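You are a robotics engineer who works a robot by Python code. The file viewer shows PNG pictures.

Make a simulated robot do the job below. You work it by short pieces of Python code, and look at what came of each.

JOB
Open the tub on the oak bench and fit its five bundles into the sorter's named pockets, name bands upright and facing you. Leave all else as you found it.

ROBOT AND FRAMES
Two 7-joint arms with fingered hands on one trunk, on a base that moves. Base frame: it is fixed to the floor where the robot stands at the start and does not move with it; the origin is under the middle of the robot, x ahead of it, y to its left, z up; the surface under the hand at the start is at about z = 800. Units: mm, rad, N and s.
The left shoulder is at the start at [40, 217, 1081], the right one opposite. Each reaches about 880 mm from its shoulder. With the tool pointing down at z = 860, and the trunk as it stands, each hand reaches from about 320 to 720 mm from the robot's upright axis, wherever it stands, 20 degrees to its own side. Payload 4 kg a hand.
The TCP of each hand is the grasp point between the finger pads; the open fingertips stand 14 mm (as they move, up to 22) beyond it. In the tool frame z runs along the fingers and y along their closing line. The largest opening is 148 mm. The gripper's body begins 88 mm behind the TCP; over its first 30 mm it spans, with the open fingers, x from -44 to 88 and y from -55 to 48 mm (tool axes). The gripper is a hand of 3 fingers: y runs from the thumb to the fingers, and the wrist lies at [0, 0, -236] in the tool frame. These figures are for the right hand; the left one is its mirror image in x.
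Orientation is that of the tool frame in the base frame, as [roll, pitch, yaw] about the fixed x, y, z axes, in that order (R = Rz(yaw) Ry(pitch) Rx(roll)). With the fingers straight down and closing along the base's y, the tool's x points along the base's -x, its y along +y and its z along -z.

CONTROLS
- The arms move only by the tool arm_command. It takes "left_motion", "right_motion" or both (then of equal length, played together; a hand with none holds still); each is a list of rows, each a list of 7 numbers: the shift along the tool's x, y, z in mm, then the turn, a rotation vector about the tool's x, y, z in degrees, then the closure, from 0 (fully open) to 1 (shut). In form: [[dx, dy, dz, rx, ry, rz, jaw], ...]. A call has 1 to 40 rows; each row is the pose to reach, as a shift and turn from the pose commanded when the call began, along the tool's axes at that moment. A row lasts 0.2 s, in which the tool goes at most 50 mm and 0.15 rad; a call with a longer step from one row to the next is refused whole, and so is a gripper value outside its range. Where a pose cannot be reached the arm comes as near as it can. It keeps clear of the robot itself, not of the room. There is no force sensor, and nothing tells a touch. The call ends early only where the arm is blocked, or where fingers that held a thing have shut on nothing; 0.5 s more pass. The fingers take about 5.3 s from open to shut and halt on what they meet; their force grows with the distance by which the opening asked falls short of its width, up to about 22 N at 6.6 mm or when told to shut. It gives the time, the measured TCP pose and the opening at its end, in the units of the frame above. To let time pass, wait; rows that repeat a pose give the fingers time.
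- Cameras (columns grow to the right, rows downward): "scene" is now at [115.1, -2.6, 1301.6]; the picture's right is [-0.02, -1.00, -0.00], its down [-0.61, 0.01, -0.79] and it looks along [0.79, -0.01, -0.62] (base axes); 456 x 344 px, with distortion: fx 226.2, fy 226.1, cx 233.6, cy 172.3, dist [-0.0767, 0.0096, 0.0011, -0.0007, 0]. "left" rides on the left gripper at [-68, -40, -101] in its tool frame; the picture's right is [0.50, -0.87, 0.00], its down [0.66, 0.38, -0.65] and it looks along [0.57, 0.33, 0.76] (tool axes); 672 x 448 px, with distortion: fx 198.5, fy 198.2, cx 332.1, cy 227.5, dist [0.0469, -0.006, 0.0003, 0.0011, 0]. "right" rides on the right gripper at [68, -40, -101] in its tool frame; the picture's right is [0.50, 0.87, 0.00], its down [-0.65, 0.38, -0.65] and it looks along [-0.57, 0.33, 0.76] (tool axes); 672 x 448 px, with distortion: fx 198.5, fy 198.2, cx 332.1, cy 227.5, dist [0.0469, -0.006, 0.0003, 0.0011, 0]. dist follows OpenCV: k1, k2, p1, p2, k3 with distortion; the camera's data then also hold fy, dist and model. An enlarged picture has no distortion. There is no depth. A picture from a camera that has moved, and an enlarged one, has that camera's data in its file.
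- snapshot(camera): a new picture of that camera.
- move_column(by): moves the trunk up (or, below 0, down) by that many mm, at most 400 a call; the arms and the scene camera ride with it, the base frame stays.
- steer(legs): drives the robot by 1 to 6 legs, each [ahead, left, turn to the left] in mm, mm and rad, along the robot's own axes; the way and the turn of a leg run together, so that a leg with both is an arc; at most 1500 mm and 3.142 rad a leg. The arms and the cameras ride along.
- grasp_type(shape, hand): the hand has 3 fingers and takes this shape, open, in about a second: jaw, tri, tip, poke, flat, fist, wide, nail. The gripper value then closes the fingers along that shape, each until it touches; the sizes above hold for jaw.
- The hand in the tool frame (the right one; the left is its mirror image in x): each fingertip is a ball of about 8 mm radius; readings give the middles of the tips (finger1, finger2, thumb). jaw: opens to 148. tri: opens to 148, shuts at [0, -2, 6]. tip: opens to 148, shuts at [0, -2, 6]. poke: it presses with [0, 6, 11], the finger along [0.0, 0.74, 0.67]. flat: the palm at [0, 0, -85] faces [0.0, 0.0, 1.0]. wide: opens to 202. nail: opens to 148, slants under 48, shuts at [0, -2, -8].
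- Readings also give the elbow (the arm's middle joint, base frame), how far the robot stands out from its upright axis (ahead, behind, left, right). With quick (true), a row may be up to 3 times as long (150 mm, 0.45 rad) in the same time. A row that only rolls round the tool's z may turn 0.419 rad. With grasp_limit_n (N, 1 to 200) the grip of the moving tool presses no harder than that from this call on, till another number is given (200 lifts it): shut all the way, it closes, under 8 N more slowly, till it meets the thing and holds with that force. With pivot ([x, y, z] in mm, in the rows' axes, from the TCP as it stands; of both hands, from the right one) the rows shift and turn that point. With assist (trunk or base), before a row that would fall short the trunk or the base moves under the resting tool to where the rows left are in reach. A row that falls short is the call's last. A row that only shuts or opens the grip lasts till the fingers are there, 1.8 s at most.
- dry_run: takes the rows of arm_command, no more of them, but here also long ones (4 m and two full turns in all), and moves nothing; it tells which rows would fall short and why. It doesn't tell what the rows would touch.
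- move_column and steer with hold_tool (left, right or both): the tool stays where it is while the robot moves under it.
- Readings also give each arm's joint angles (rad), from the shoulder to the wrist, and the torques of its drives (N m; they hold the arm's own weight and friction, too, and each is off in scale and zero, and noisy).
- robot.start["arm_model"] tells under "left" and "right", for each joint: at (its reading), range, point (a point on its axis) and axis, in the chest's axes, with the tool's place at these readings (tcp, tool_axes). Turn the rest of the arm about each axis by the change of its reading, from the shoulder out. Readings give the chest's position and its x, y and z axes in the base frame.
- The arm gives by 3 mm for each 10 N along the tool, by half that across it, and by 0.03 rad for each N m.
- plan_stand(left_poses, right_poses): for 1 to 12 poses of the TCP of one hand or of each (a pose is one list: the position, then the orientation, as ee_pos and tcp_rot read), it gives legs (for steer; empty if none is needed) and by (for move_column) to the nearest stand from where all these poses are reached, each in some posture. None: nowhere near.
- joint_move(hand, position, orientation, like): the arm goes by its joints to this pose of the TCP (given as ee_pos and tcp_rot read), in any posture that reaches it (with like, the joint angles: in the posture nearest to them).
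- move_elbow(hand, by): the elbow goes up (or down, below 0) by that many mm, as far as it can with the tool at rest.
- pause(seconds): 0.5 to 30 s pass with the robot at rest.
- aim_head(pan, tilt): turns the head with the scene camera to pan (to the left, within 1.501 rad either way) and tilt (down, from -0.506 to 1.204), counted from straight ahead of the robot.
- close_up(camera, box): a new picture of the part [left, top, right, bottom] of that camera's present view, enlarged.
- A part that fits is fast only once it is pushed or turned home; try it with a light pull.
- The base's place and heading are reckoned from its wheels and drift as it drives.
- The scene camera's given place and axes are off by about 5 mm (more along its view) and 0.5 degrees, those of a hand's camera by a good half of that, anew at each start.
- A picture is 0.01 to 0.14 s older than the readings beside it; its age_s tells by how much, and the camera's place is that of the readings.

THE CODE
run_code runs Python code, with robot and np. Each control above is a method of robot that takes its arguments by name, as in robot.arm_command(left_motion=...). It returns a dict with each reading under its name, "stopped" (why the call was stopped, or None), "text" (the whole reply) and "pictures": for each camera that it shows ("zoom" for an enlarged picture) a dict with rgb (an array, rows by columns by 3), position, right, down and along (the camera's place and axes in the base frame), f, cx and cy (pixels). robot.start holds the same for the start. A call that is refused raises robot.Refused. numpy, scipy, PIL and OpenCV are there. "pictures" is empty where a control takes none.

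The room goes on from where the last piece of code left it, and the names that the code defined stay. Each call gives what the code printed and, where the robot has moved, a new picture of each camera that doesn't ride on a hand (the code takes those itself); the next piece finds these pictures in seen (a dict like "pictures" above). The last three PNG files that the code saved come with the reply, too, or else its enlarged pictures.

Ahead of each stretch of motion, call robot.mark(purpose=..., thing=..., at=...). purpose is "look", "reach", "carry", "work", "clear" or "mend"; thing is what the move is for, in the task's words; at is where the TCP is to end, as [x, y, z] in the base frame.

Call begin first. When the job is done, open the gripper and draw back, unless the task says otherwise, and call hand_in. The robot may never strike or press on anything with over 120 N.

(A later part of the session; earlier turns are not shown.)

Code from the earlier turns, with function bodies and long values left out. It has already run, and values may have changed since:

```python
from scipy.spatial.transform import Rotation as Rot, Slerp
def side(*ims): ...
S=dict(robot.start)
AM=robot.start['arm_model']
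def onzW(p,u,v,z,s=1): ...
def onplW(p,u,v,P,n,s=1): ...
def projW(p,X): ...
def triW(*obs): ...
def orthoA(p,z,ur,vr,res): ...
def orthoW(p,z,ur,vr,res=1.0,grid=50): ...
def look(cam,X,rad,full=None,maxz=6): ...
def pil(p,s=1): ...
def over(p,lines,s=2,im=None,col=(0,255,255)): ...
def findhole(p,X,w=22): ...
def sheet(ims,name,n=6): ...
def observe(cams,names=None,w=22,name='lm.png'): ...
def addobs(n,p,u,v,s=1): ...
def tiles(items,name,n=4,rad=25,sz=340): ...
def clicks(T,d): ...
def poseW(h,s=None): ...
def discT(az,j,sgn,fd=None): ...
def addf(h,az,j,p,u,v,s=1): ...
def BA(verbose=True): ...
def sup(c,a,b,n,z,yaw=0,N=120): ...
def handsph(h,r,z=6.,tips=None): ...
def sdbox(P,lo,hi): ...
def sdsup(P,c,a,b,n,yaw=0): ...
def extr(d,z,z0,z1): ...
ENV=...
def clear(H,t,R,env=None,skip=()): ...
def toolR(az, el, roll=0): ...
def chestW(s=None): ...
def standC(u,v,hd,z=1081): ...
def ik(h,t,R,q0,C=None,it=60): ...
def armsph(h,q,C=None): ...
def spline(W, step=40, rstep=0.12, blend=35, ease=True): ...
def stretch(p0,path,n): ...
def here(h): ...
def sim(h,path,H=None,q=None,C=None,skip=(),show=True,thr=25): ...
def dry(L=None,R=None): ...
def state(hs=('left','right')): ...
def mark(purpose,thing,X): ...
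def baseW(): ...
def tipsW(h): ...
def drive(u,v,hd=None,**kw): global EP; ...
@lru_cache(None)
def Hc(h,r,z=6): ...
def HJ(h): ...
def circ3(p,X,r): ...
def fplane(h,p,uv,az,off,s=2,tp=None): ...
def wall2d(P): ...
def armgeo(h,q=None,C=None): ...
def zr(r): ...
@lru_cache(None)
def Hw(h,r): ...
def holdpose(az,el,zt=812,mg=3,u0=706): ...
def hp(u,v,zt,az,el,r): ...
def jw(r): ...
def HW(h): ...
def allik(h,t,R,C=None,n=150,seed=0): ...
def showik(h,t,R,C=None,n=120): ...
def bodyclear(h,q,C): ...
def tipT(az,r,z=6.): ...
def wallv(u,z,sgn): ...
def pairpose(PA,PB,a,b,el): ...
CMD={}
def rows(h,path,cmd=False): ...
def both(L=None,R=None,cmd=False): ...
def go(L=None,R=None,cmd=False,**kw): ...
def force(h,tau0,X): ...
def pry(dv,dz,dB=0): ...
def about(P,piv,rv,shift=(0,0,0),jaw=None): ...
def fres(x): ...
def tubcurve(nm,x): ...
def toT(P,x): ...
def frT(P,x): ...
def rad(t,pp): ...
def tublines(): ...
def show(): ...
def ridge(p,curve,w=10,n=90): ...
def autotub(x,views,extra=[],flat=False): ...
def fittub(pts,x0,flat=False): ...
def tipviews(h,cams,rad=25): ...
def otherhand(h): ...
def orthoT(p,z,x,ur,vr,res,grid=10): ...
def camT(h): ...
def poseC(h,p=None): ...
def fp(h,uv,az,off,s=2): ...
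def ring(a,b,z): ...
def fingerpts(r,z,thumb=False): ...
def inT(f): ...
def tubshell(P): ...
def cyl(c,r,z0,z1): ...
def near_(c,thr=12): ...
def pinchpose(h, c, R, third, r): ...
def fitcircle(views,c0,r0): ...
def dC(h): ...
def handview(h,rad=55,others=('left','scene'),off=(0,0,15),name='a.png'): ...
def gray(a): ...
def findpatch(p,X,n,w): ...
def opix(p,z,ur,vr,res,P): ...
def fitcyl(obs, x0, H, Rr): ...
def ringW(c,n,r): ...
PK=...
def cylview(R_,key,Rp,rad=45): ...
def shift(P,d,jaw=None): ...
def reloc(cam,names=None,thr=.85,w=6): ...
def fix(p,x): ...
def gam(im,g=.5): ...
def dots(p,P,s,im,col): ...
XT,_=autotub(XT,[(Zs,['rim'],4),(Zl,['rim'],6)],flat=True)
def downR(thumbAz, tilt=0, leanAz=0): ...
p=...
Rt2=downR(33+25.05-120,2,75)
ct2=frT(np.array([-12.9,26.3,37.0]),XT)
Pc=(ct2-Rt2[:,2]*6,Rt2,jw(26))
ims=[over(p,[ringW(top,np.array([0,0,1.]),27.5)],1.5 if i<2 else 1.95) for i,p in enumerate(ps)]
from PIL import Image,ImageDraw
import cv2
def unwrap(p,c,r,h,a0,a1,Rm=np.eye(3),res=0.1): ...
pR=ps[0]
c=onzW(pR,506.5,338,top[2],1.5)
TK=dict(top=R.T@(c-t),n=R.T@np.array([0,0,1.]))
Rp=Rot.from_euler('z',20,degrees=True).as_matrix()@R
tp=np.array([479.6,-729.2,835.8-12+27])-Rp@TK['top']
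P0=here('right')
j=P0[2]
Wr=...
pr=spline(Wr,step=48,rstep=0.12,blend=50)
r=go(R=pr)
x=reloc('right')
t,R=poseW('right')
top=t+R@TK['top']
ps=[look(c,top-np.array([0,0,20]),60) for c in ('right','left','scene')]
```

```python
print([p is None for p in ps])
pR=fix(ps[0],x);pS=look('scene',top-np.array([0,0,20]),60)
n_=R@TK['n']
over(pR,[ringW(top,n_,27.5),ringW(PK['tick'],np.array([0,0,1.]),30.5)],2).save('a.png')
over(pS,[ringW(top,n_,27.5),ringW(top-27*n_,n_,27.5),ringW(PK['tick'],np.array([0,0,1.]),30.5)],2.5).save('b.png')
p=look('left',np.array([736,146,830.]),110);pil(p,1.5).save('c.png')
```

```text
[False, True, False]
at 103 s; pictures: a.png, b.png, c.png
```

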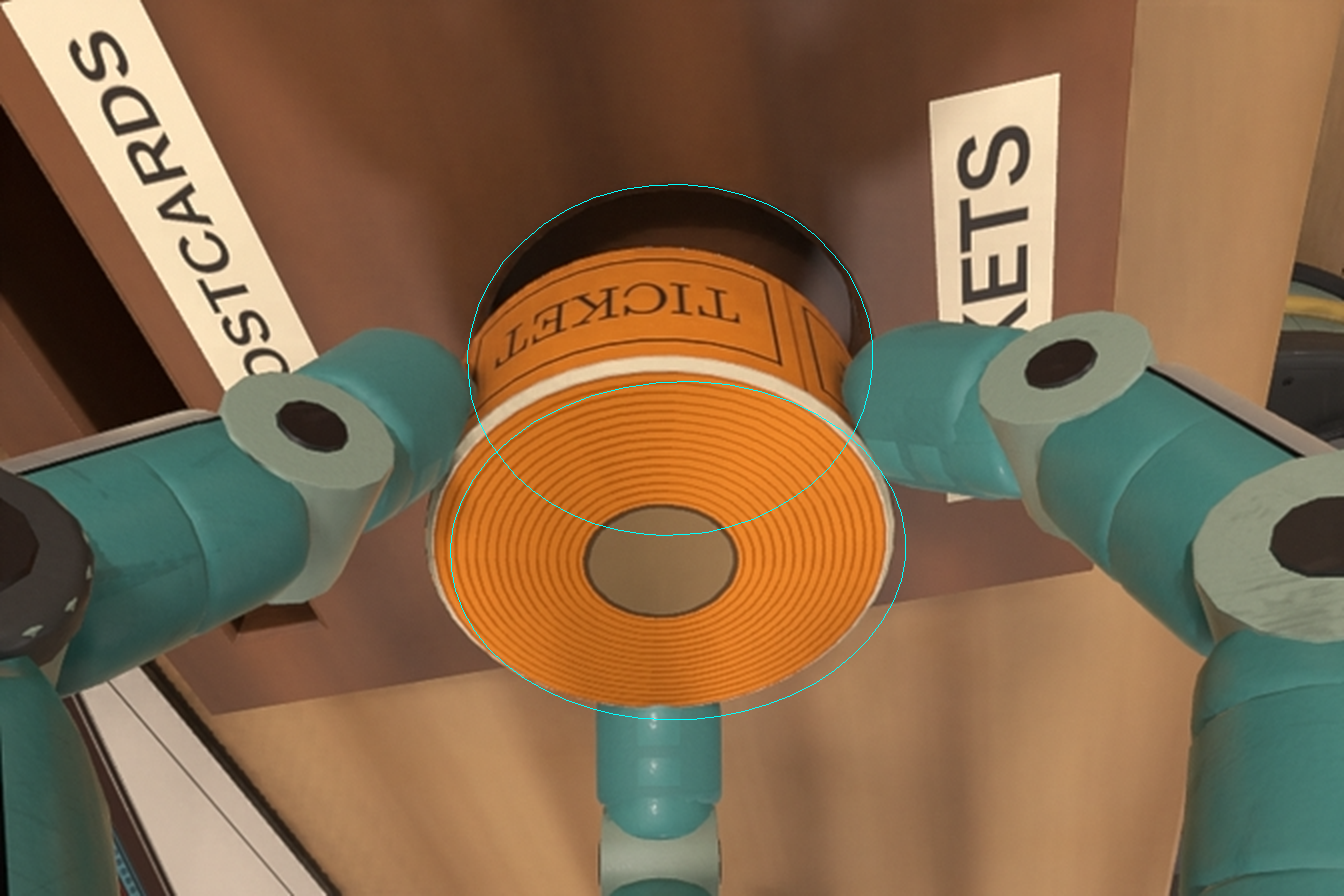

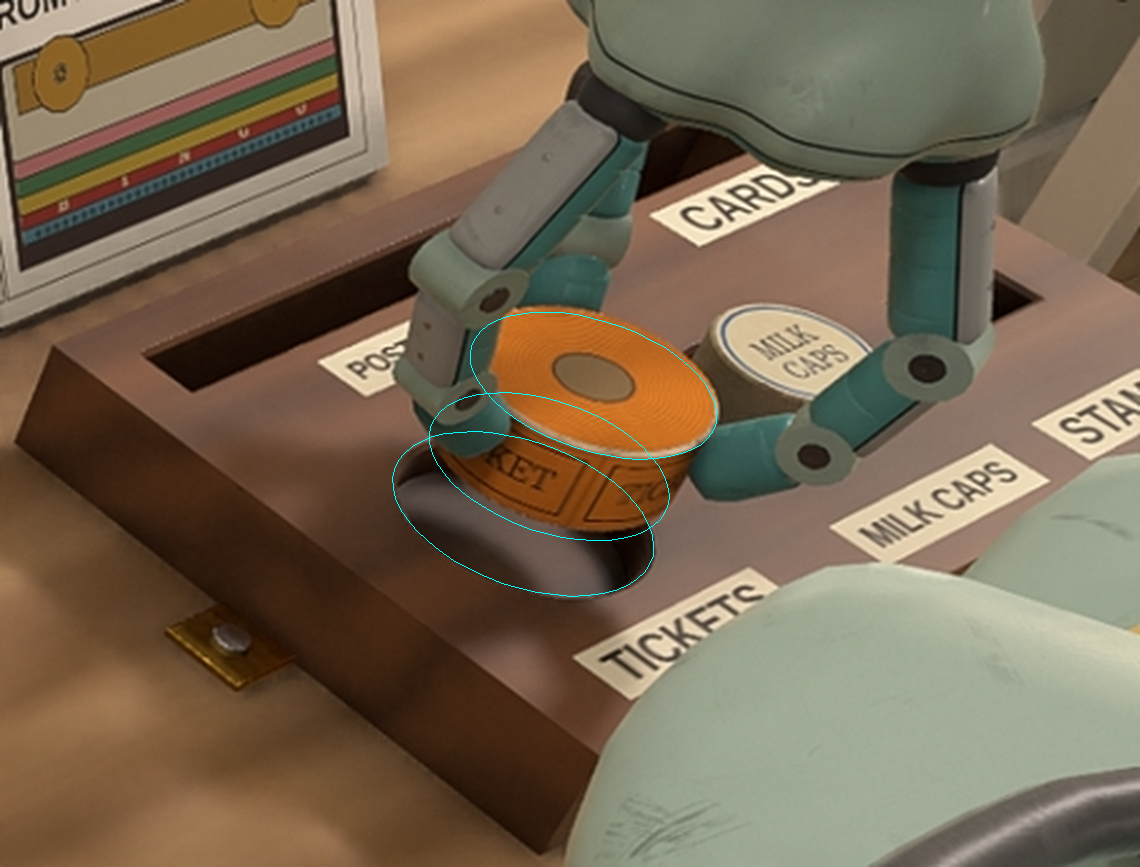

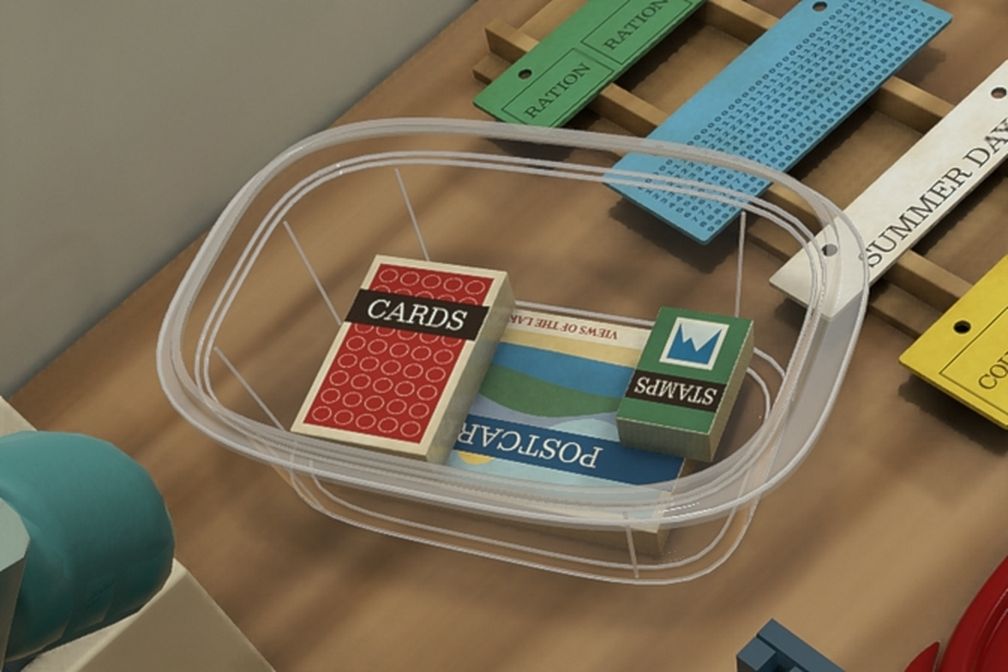

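```python
xs=reloc('scene');pS2=fix(pS,xs)
print(triW((pR,661,561,2),(pS2,593,378,2.5)), top)
for z in (877,878,879): print(z,onzW(pR,661,562,z,2),onzW(pS2,593,378,z,2.5))
side(gam(orthoW(pR,835.8,(440,520),(-770,-690),0.16,10),0.6),orthoW(pR,878,(440,520),(-770,-690),0.16,10),orthoW(pR,852,(440,520),(-770,-690),0.16,10)).save('a.png')
side(gam(orthoW(pS2,835.8,(440,520),(-770,-690),0.16,10),0.6),orthoW(pS2,878,(440,520),(-770,-690),0.16,10),orthoW(pS2,852,(440,520),(-770,-690),0.16,10)).save('b.png')
```

```text
reloc scene ['miL', 'miR', 'stL', 'stR', 'caL'] [-0.09 -0.23  0.28]
(array([ 481.16, -731.84,  878.96]), [0.1, 0.1]) [ 479.67 -729.13  879.  ]
877 [ 481.62 -729.93  877.  ] [ 482.2  -734.52  877.  ]
878 [ 481.44 -730.8   878.  ] [ 481.62 -733.14  878.  ]
879 [ 481.27 -731.68  879.  ] [ 481.05 -731.77  879.  ]
at 103 s; pictures: lm.png, a.png, b.png
```

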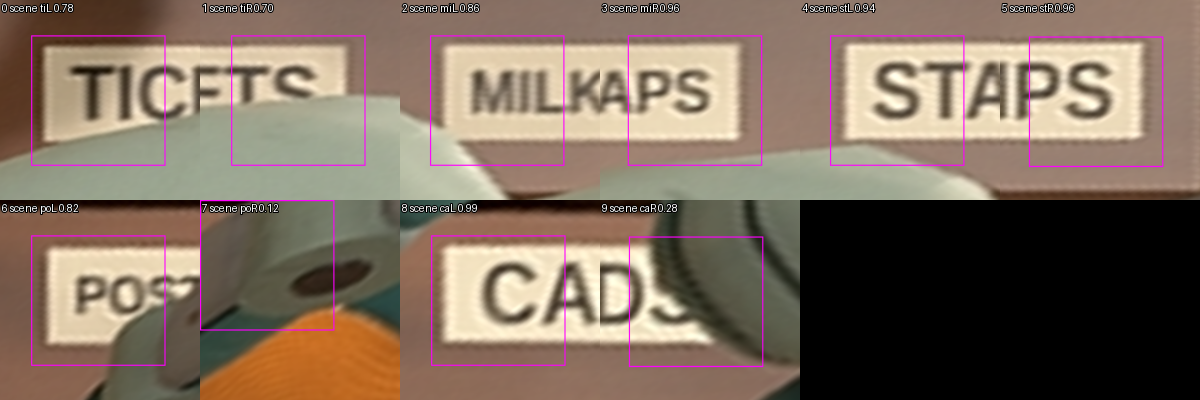

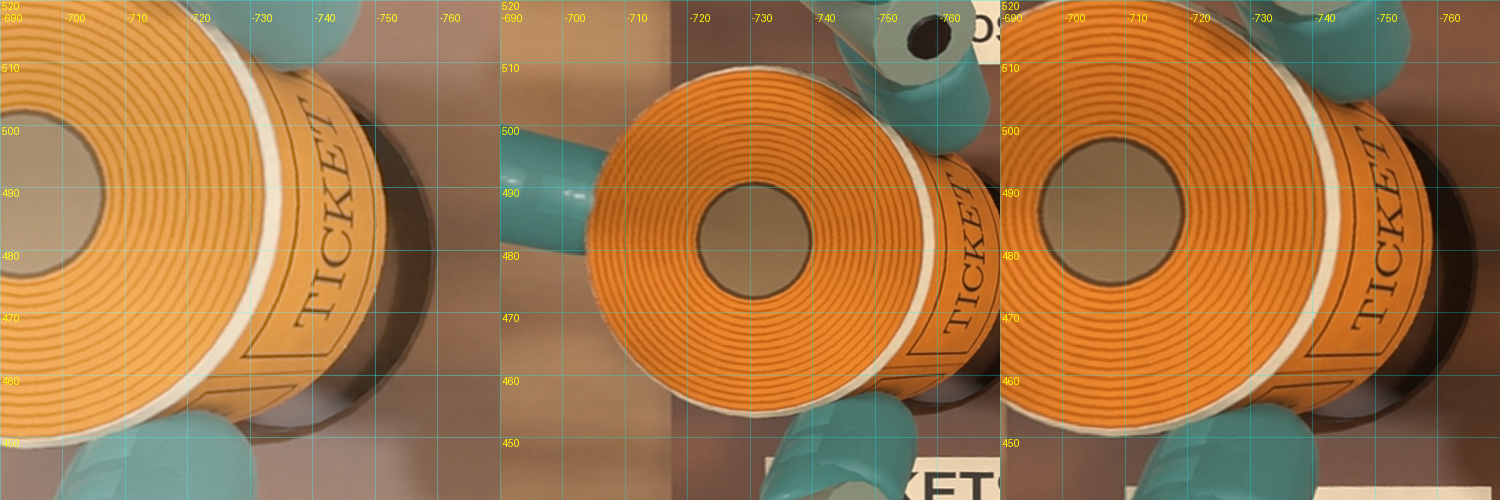

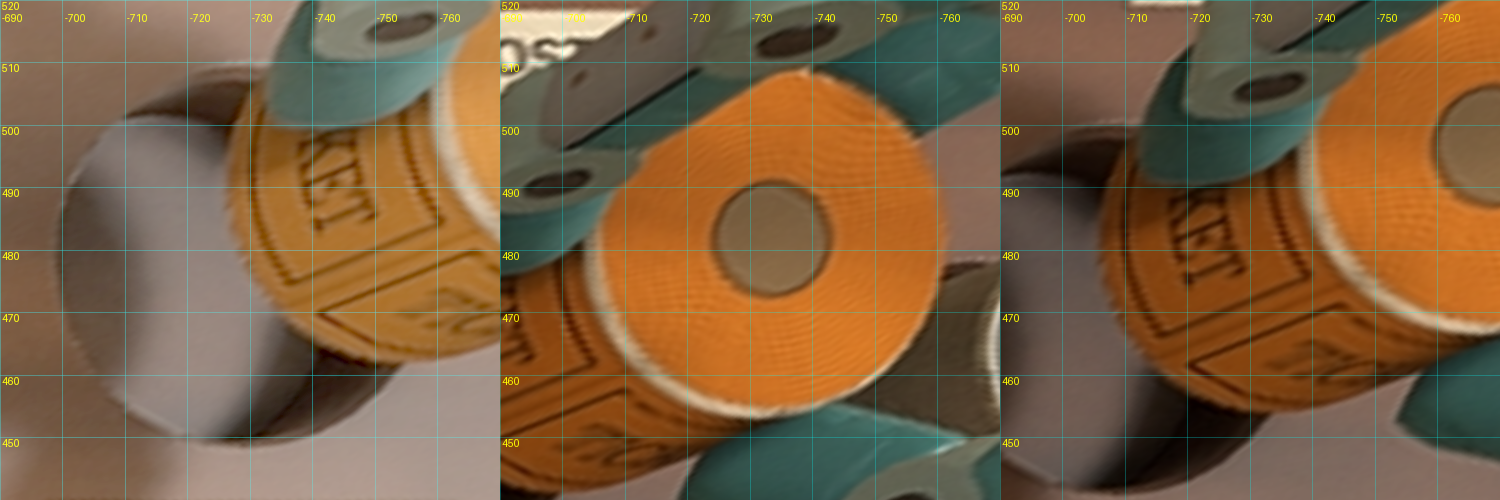

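```python
P0=CMD['right'];t0,_=poseW('right')
pr=[shift(P0,(-1.2,2.0,-7)),shift(P0,(-1.7,2.8,-13)),shift(P0,(-1.7,2.8,-17))]
r=go(R=pr,cmd=True)
def tickview():
    global pR,pS2
    x=reloc('right');xs=reloc('scene')
    t,R=poseW('right');top=t+R@TK['top']
    pR=fix(look('right',top-np.array([0,0,15]),55),x);pS2=fix(look('scene',top-np.array([0,0,15]),55),xs)
    side(pil(pR,1.3),pil(pS2,1.7)).save('a.png')
    z=top[2];print(top)
    side(*[gam(orthoW(p,zz,(440,520),(-770,-690),0.2,10),0.7) for p in (pR,pS2) for zz in (835.8,z)]).save('b.png')
tickview()
```

```text
right miss [0.31 0.57 1.9 ] [-0.17  0.23  0.11]
right W [ 479.18 -727.    861.4 ] z [-0.01  0.03 -1.  ] gap 52.3 [[29.6, 16.3, 4.7], [-28.4, 15.2, 5.0], [0.6, -32.7, 5.3]] q [1.283, 1.843, -1.747, 0.949, -1.648, 1.518, -0.316] tau [0.19, 6.34, 4.8, -2.48, 0.08, 0.09, 0.05]
reloc right ['tiR', 'miL', 'poR'] [-0.09 -1.57 -0.6 ]
reloc scene ['miL', 'miR', 'stL', 'stR'] [-0.12 -0.24  0.28]
[ 478.21 -725.83  861.7 ]
at 104 s; pictures: scene, lm.png, a.png, b.png
```

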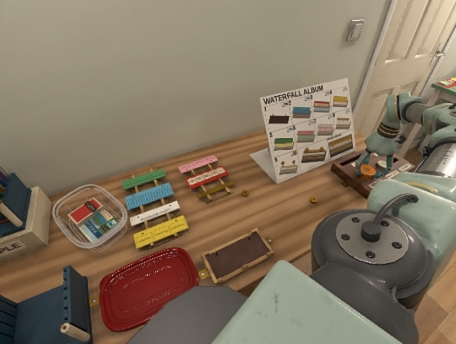

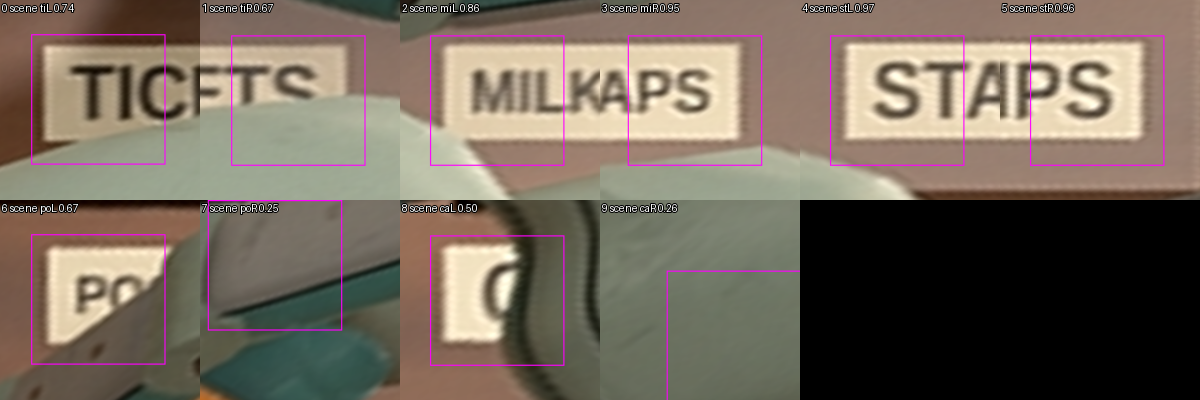

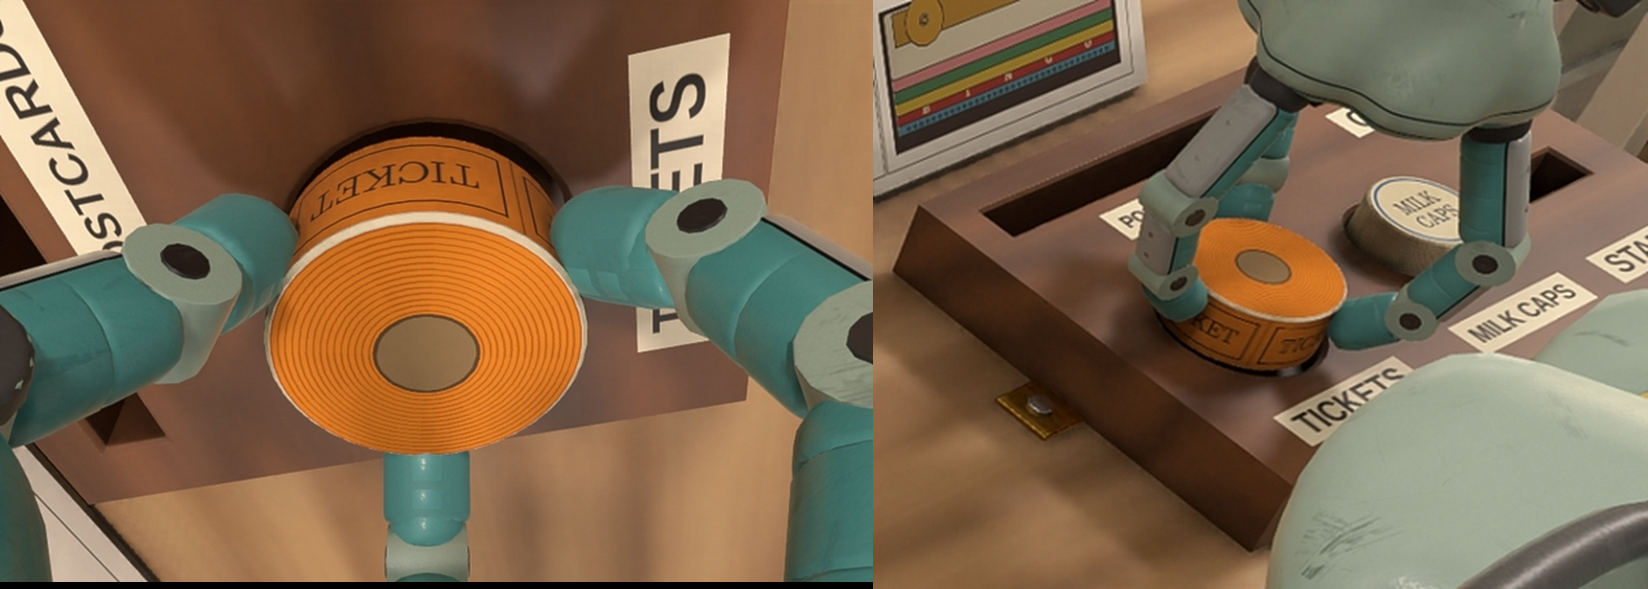

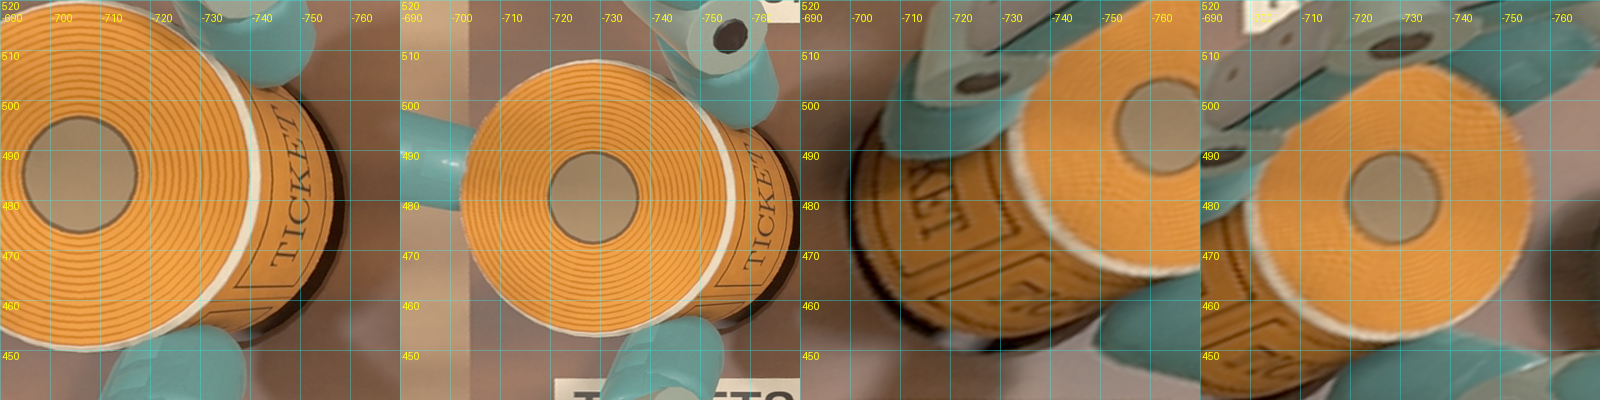

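```python
P0=CMD['right'];tau0=np.array(S['right_joint torques'])
pr=[shift(P0,(-0.7,-0.4,-3)),shift(P0,(-0.8,-0.4,-8)),shift(P0,(-0.8,-0.4,-12)),shift(P0,(-0.8,-0.4,-13.5))]
r=go(R=pr,cmd=True);print(tipsW('right'))
tickview()
```

```text
right miss [1.69 0.01 5.1 ] [-0.4  -0.02  0.1 ]
right W [ 479.75 -727.96  851.1 ] z [-0.    0.03 -1.  ] gap 52.7 [[29.6, 16.3, 4.7], [-28.4, 15.2, 5.0], [0.6, -32.7, 5.3]] q [1.304, 1.831, -1.805, 0.935, -1.606, 1.475, -0.316] tau [-1.07, 5.79, 2.88, -1.92, -0.23, 0.24, 0.12]
[[ 447.83 -738.95  846.15]
 [ 487.39 -696.53  847.04]
 [ 503.67 -750.07  845.05]]
reloc right ['tiR', 'miL', 'poR'] [ 0.68 -1.16 -0.32]
reloc scene ['miR', 'stL', 'stR'] [-0.07 -0.22  0.29]
[ 478.79 -726.79  851.39]
at 106 s; pictures: scene, lm.png, a.png, b.png
```

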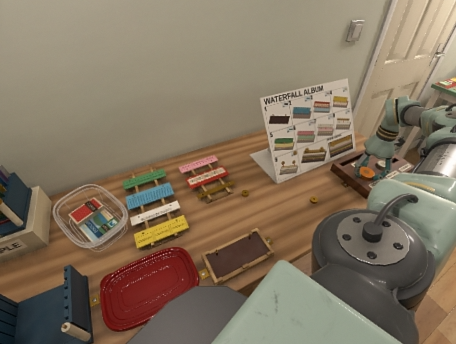

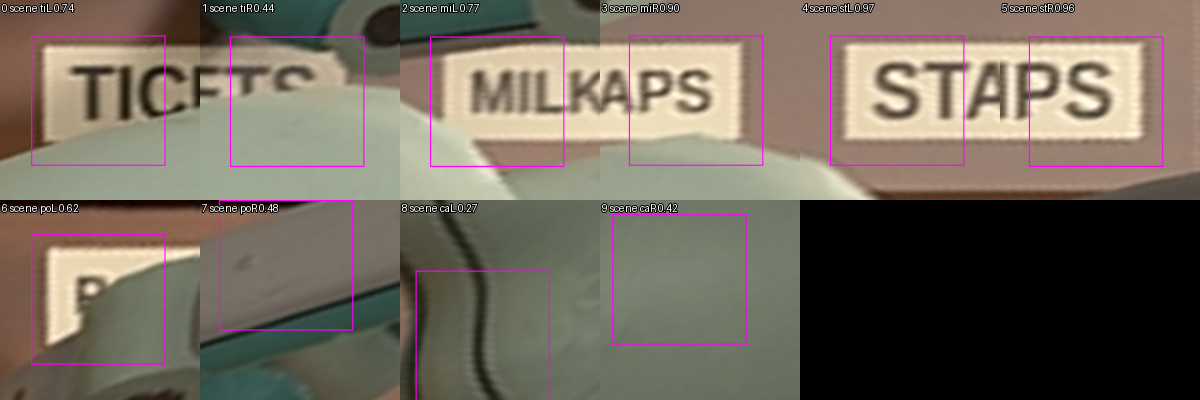

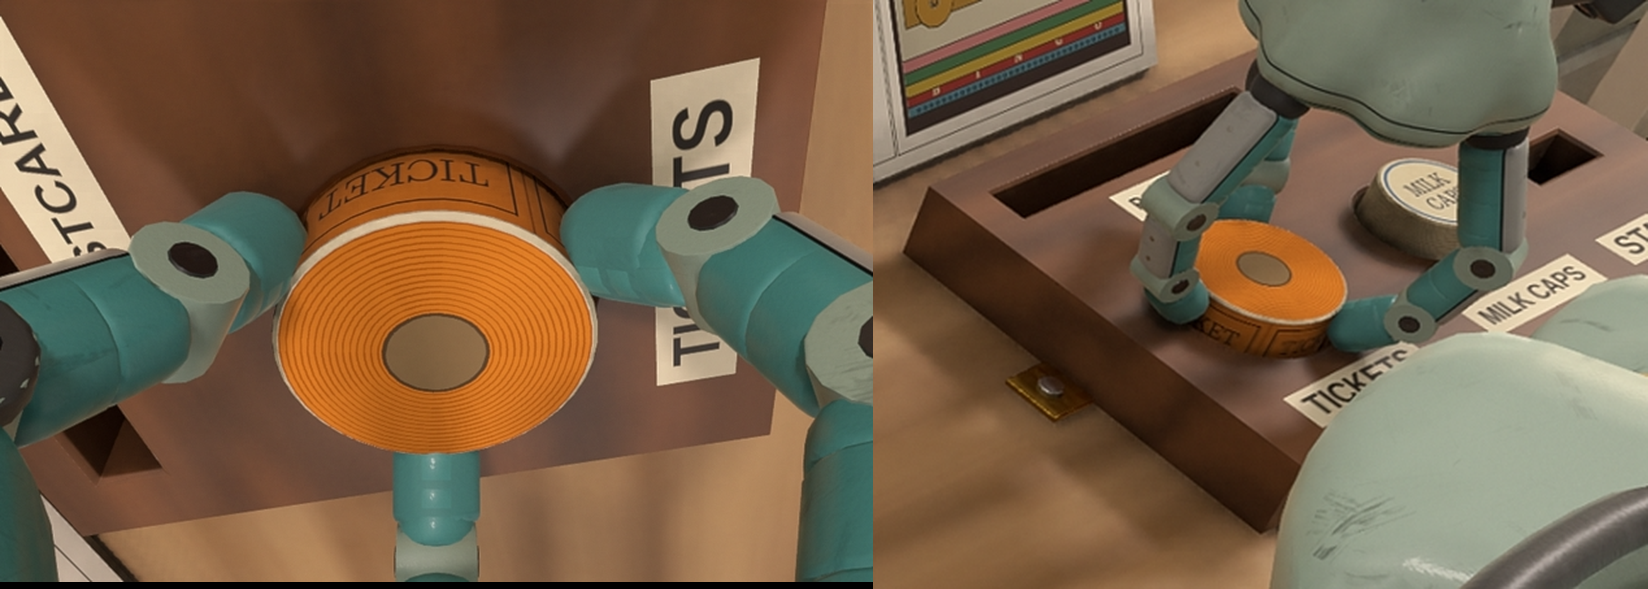

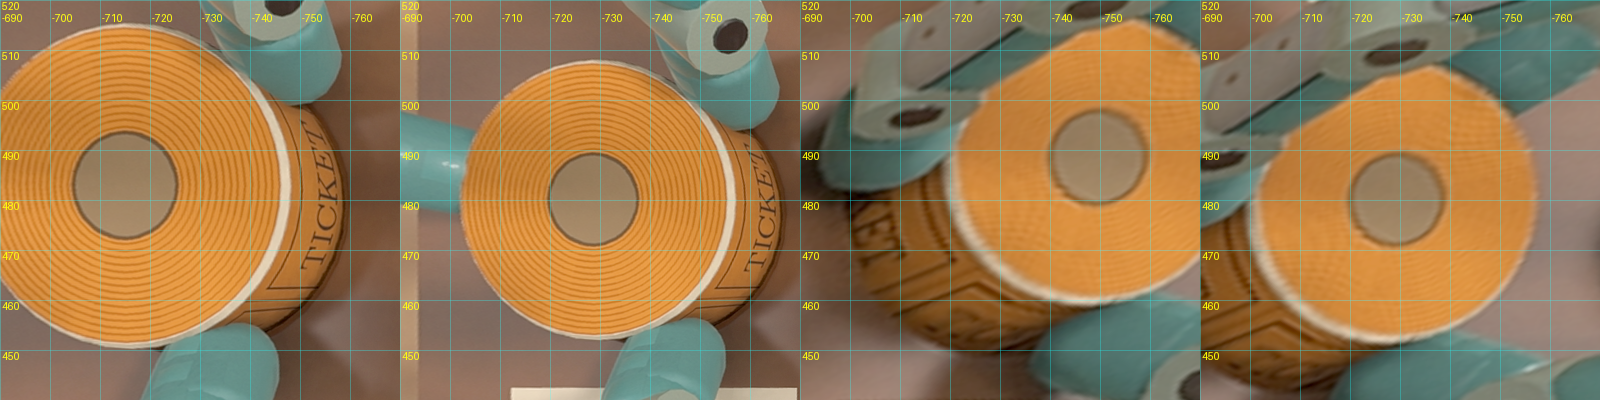

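```python
pL=look('left',frT(np.array([0,0,30.]),XT),95);pS=look('scene',frT(np.array([0,0,30.]),XT),95)
side(orthoT(pL,32,XT,(-110,110),(-70,70),0.22,10),orthoT(pS,32,XT,(-110,110),(-70,70),0.22,10)).save('a.png')
orthoW(look('scene',np.array([780,60,815.]),170),818,(640,930),(-60,200),0.4,20).save('b.png')
lim=np.array(AM['right']['range'])
def bestik(h,t,R,C,n=40,k=2):
    out=[]
    for q in allik(h,t,R,C,n):
        c=clear(armsph(h,q,C),np.zeros(3),np.eye(3));m=min(c.items(),key=lambda k:k[1][0])
        out.append((round(float(np.minimum(q-lim[:,0],lim[:,1]-q).min()),2),q.round(2),armgeo(h,q,C)[0][3].round(),m[0],round(m[1][0])))
    return sorted(out,key=lambda o:-o[0])[:k]
for v0 in (-220,-330):
  C=standC(102,v0,20.3,1158)
  for el in (10,45,85):
    for roll,th in ((0,-90),(-120,30)):
        R=toolR(0,el,roll);t=pinchpose('right',np.array([562,-899.5,890]),R,th,40.5)
        print(v0,el,roll,(R@tipT(th,1,0)).round(2),'d',np.linalg.norm(t-236*R[:,2]-C[0]-C[1]@np.array([40,-217,0])).round(),bestik('right',t,R,C,k=1))
```

```text
-220 10 0 [ 0.17 -0.    0.98] d 542.0 [(0.81, array([-0.28,  0.58,  1.6 ,  1.35, -2.05,  1.47, -1.55]), array([ 222., -650.,  882.]), 'sorter', 100)]
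-220 10 -120 [ 0.17 -0.    0.98] d 542.0 [(0.91, array([-0.2 ,  0.59,  1.65,  1.35,  1.9 , -1.58,  0.38]), array([ 241., -644.,  878.]), 'table', 98)]
-220 45 0 [ 0.71 -0.    0.71] d 529.0 [(0.71, array([ 1.67,  0.99,  1.86,  1.41, -0.35, -1.97,  1.65]), array([ 493., -651., 1169.]), 'milk', 193)]
-220 45 -120 [ 0.71 -0.    0.71] d 529.0 [(0.87, array([-0.25,  0.82,  1.48,  1.41,  1.64, -1.99,  0.99]), array([ 268., -698.,  938.]), 'table', 118)]
-220 85 0 [ 1.   -0.    0.09] d 596.0 [(0.83, array([ 0.89,  1.74, -1.26,  0.97, -1.68,  1.5 , -0.88]), array([ 326., -759., 1187.]), 'easel', 168)]
-220 85 -120 [ 1.   -0.    0.09] d 596.0 [(0.8, array([1.31, 0.89, 1.52, 0.97, 1.24, 2.07, 2.01]), array([ 509., -626., 1109.]), 'easel', 168)]
-330 10 0 [ 0.17 -0.    0.98] d 445.0 [(0.69, array([-0.43,  1.85, -1.37,  1.83, -0.52, -1.97,  0.74]), array([ 374., -845., 1222.]), 'sorter', 100)]
-330 10 -120 [ 0.17 -0.    0.98] d 445.0 [(0.69, array([-0.11,  0.32,  1.59,  1.83,  1.79, -1.6 ,  0.61]), array([ 232., -670.,  825.]), 'table', 82)]
-330 45 0 [ 0.71 -0.    0.71] d 430.0 [(0.63, array([ 1.74,  0.74,  1.87,  1.89, -0.28, -2.07,  1.48]), array([ 542., -686., 1193.]), 'milk', 193)]
-330 45 -120 [ 0.71 -0.    0.71] d 430.0 [(0.53, array([2.44, 0.9 , 1.87, 1.89, 1.52, 1.3 , 1.19]), array([ 452., -757., 1311.]), 'milk', 193)]
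-330 85 0 [ 1.   -0.    0.09] d 510.0 [(0.92, array([ 1.54,  0.55,  1.64,  1.51, -0.88, -1.84,  2.01]), array([ 569., -621., 1150.]), 'easel', 159)]
-330 85 -120 [ 1.   -0.    0.09] d 510.0 [(0.81, array([ 1.72,  0.57,  1.76,  1.51, -1.17, -1.58, -0.2 ]), array([ 565., -628., 1199.]), 'easel', 168)]
at 106 s; pictures: a.png, b.png
```

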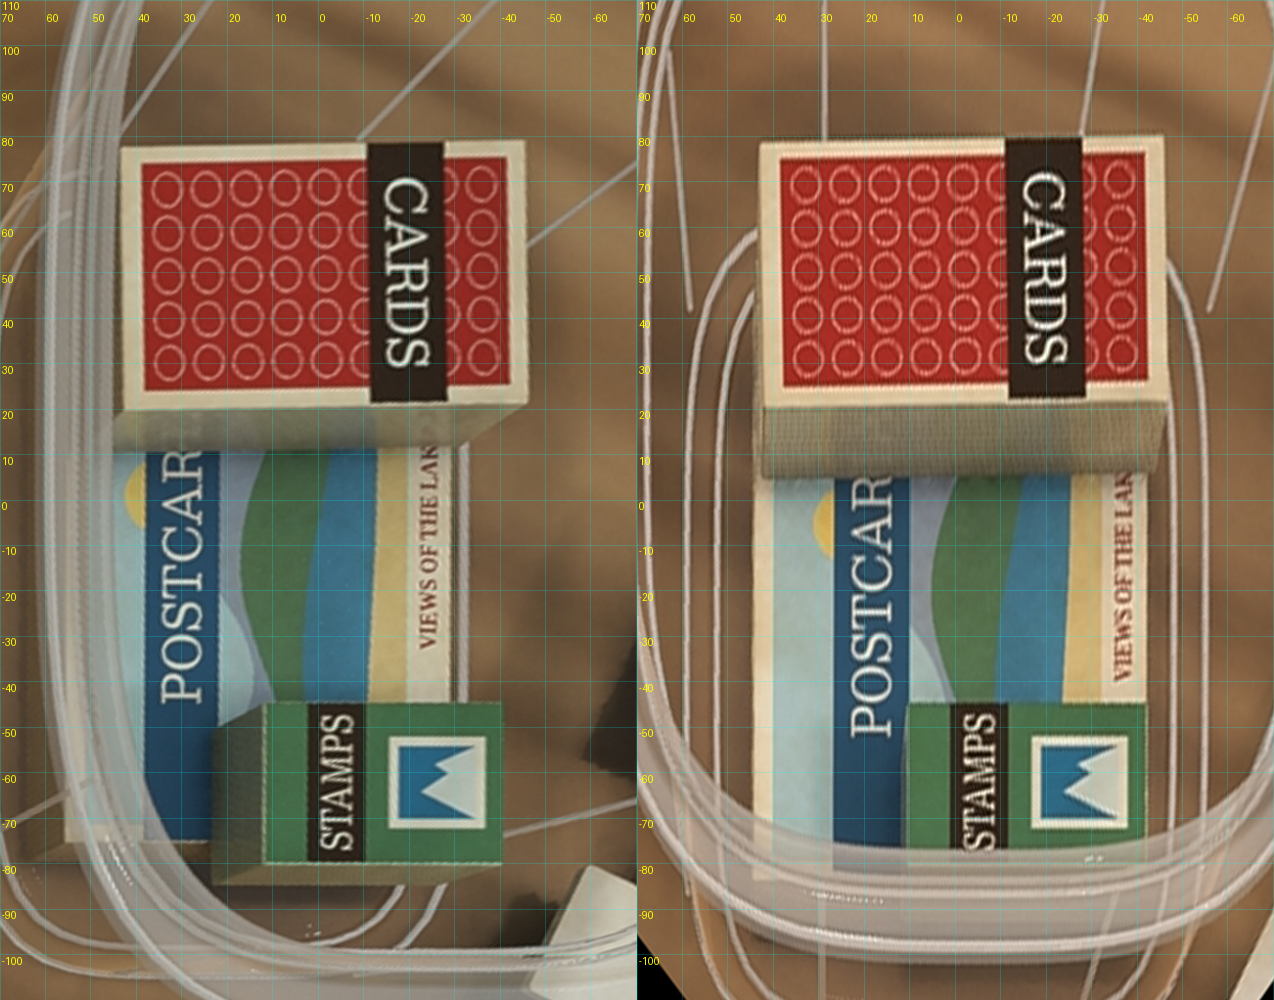

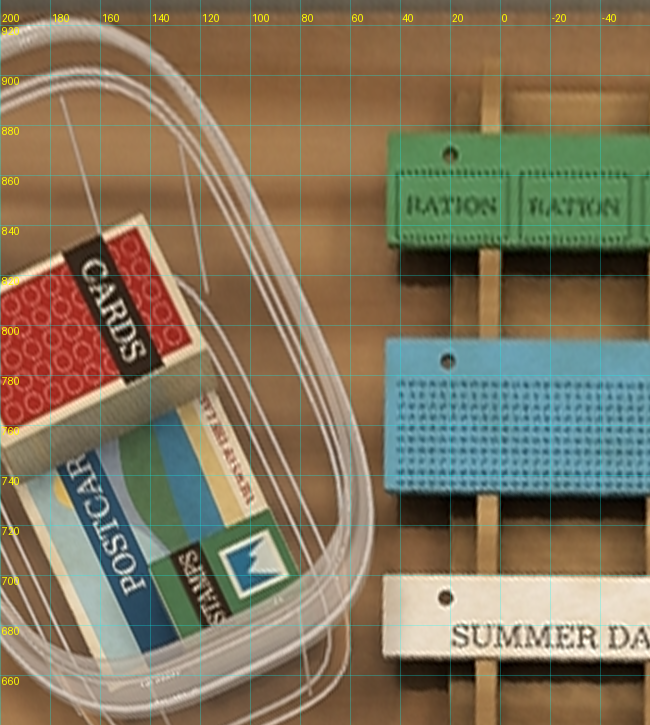

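```python
q0=np.array(S['right_joint angles'])
def fam(h,t,R,C,n=80):
    out=[]
    for q in allik(h,t,R,C,n):
        if q[2]<0.8 and q[4]<0.5 and q[5]>0: out.append((round(float(np.minimum(q-lim[:,0],lim[:,1]-q).min()),2),q.round(2),armgeo(h,q,C)[0][3].round()))
    return sorted(out,key=lambda o:-o[0])[:2]
b0=baseW()[0]
for u0,v0 in ((102,-220),(102,-330),(20,-450)):
  C=standC(u0,v0,20.3,1158)
  for el in (8,30):
    R=toolR(0,el,0);t=pinchpose('right',np.array([562,-899.5,890]),R,-90,40.5)
    print(v0,el,fam('right',t,R,C))
    d=np.array([b0[0]-u0,b0[1]-v0,0]);P0=here('right')
    pr=spline([P0,shift(P0,(0,0,100)),(t+d+np.array([0,0,60]),R,P0[2]),(t+d,R,P0[2])],step=48,rstep=0.14)
    sim('right',pr,Hc('right',40),thr=-100)
    print(robot.dry_run(right_motion=rows('right',pr))['text'][:300])
```

```text
-220 8 [(0.26, array([ 1.91,  2.31, -2.23,  1.33,  0.14,  0.66, -2.35]), array([ 122., -751., 1065.])), (0.1, array([ 2.29,  2.47, -1.98,  1.33, -0.91,  0.76, -1.67]), array([ 121., -711.,  973.]))]
right 16 rows; err 0.1 q [ 2.48  2.52 -1.86  1.33 -1.32  0.94 -1.52] margin [0.48 0.05 0.71 0.9  1.03 1.14 1.48] maxdq 0.25 {}
every row is in reach
right fingertips at the last pose, as now bent (base frame): [[273.0, -868.0, 890.0], [293.0, -814.0, 891.0], [290.0, -843.0, 939.0]]
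-220 30 [(0.41, array([ 1.44,  2.16, -2.03,  1.44,  0.02,  0.43, -1.86]), array([ 158., -772., 1169.])), (0.36, array([ 1.61,  2.21, -2.02,  1.44, -0.46,  0.45, -1.49]), array([ 142., -768., 1139.]))]
right 14 rows; err 0.1 q [ 2.13  2.33 -1.9   1.43 -1.53  0.85 -1.  ] margin [0.83 0.23 0.66 0.9  1.02 1.12 2.  ] maxdq 0.20 {}
every row is in reach
right fingertips at the last pose, as now bent (base frame): [[275.0, -868.0, 890.0], [295.0, -815.0, 891.0], [308.0, -850.0, 933.0]]
-330 8 [(0.08, array([ 1.96,  2.48, -2.23,  1.81,  0.34,  0.25, -2.49]), array([  71., -833., 1038.])), (0.01, array([ 2.09,  2.56, -2.17,  1.81, -0.51,  0.25, -1.71]), array([  66., -814., 1000.]))]
right 16 rows; err 0.3 q [ 2.12  2.56 -2.17  1.81 -0.63  0.25 -1.6 ] margin [0.85 0.01 0.4  0.57 0.9  1.14 1.4 ] maxdq 0.53 {}
every row is in reach
right fingertips at the last pose, as now bent (base frame): [[312.0, -765.0, 891.0], [332.0, -711.0, 892.0], [328.0, -740.0, 940.0]]
-330 30 [(0.3, array([ 1.47,  2.26, -2.02,  1.91, -2.47,  0.03,  0.77]), array([ 121., -874., 1167.])), (0.23, array([ 1.71,  2.34, -2.02,  1.91, -1.76,  0.27, -0.17]), array([  99., -864., 1113.]))]
right 14 rows; err 0.1 q [ 1.99  2.42 -2.    1.9  -1.91  0.59 -0.32] margin [0.97 0.15 0.57 0.56 0.93 1.13 2.63] maxdq 0.20 {}
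every row is in reach
right fingertips at the last pose, as now bent (base frame): [[313.0, -765.0, 891.0], [334.0, -712.0, 891.0], [347.0, -747.0, 934.0]]
-450 8 [(0.24, array([-0.68,  0.56,  0.78,  2.07, -2.63,  0.38,  0.13]), array([  48., -898.,  913.])), (0.02, array([ 2.39,  2.53, -2.39,  2.07, -2.85,  0.33,  0.43]), array([  47., -915.,  933.]))]
right 16 rows; err 0.1 q [ 2.42  2.52 -2.41  2.06 -2.85  0.34  0.42] margin [0.55 0.04 0.16 0.32 0.01 1.14 2.41] maxdq 0.23 {}
every row is in reach
right fingertips at the last pose, as now bent (base frame): [[431.0, -681.0, 892.0], [451.0, -628.0, 892.0], [447.0, -657.0, 941.0]]
-450 30 [(0.16, array([ 2.23,  2.25, -2.27,  2.14, -2.7 ,  0.83,  0.37]), array([  94., -975., 1015.])), (0.01, array([ 1.98,  2.13, -2.22,  2.14, -2.85,  0.68,  0.74]), array([ 104., -995., 1074.]))]
right 14 rows; err 0.1 q [ 2.02  2.12 -2.25  2.13 -2.85  0.69  0.73] margin [0.95 0.43 0.32 0.33 0.01 1.13 2.27] maxdq 0.23 {}
every row is in reach
right fingertips at the last pose, as now bent (base frame): [[432.0, -682.0, 892.0], [452.0, -628.0, 892.0], [466.0, -664.0, 934.0]]
at 106 s; pictures: scene
```

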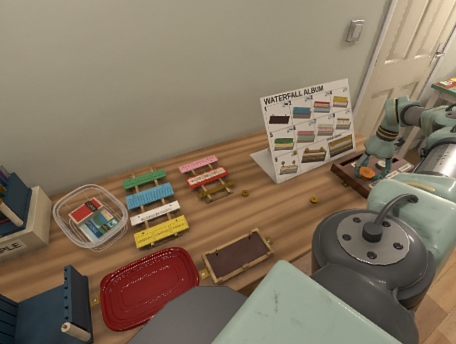

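```python
P0=CMD['right']
mark('clear','ticket roll',P0[0]+np.array([0,0,70]))
r=go(R=[shift(P0,(0.5,0,4.5),jw(55))]*2,cmd=True)
tickview()
pil(robot.start['pictures']['scene'],2).save('c.png')
```

```text
right miss [ 2.28 -1.19  1.9 ] [0.2  0.13 0.06]
right W [ 480.84 -729.15  852.4 ] z [-0.01  0.04 -1.  ] gap 85.1 [[42.9, 24.1, 5.0], [-42.7, 23.8, 6.0], [0.5, -52.4, 5.8]] q [1.297, 1.827, -1.796, 0.927, -1.606, 1.492, -0.33] tau [-0.95, 5.27, 4.74, -2.88, -0.07, 0.21, 0.02]
reloc right ['tiL', 'miL', 'poR'] [ 0.56 -1.27 -0.45]
reloc scene ['stL', 'stR'] [ 0.05 -0.16  0.29]
[ 479.88 -727.99  852.71]
at 107 s; pictures: scene, a.png, b.png, c.png
```

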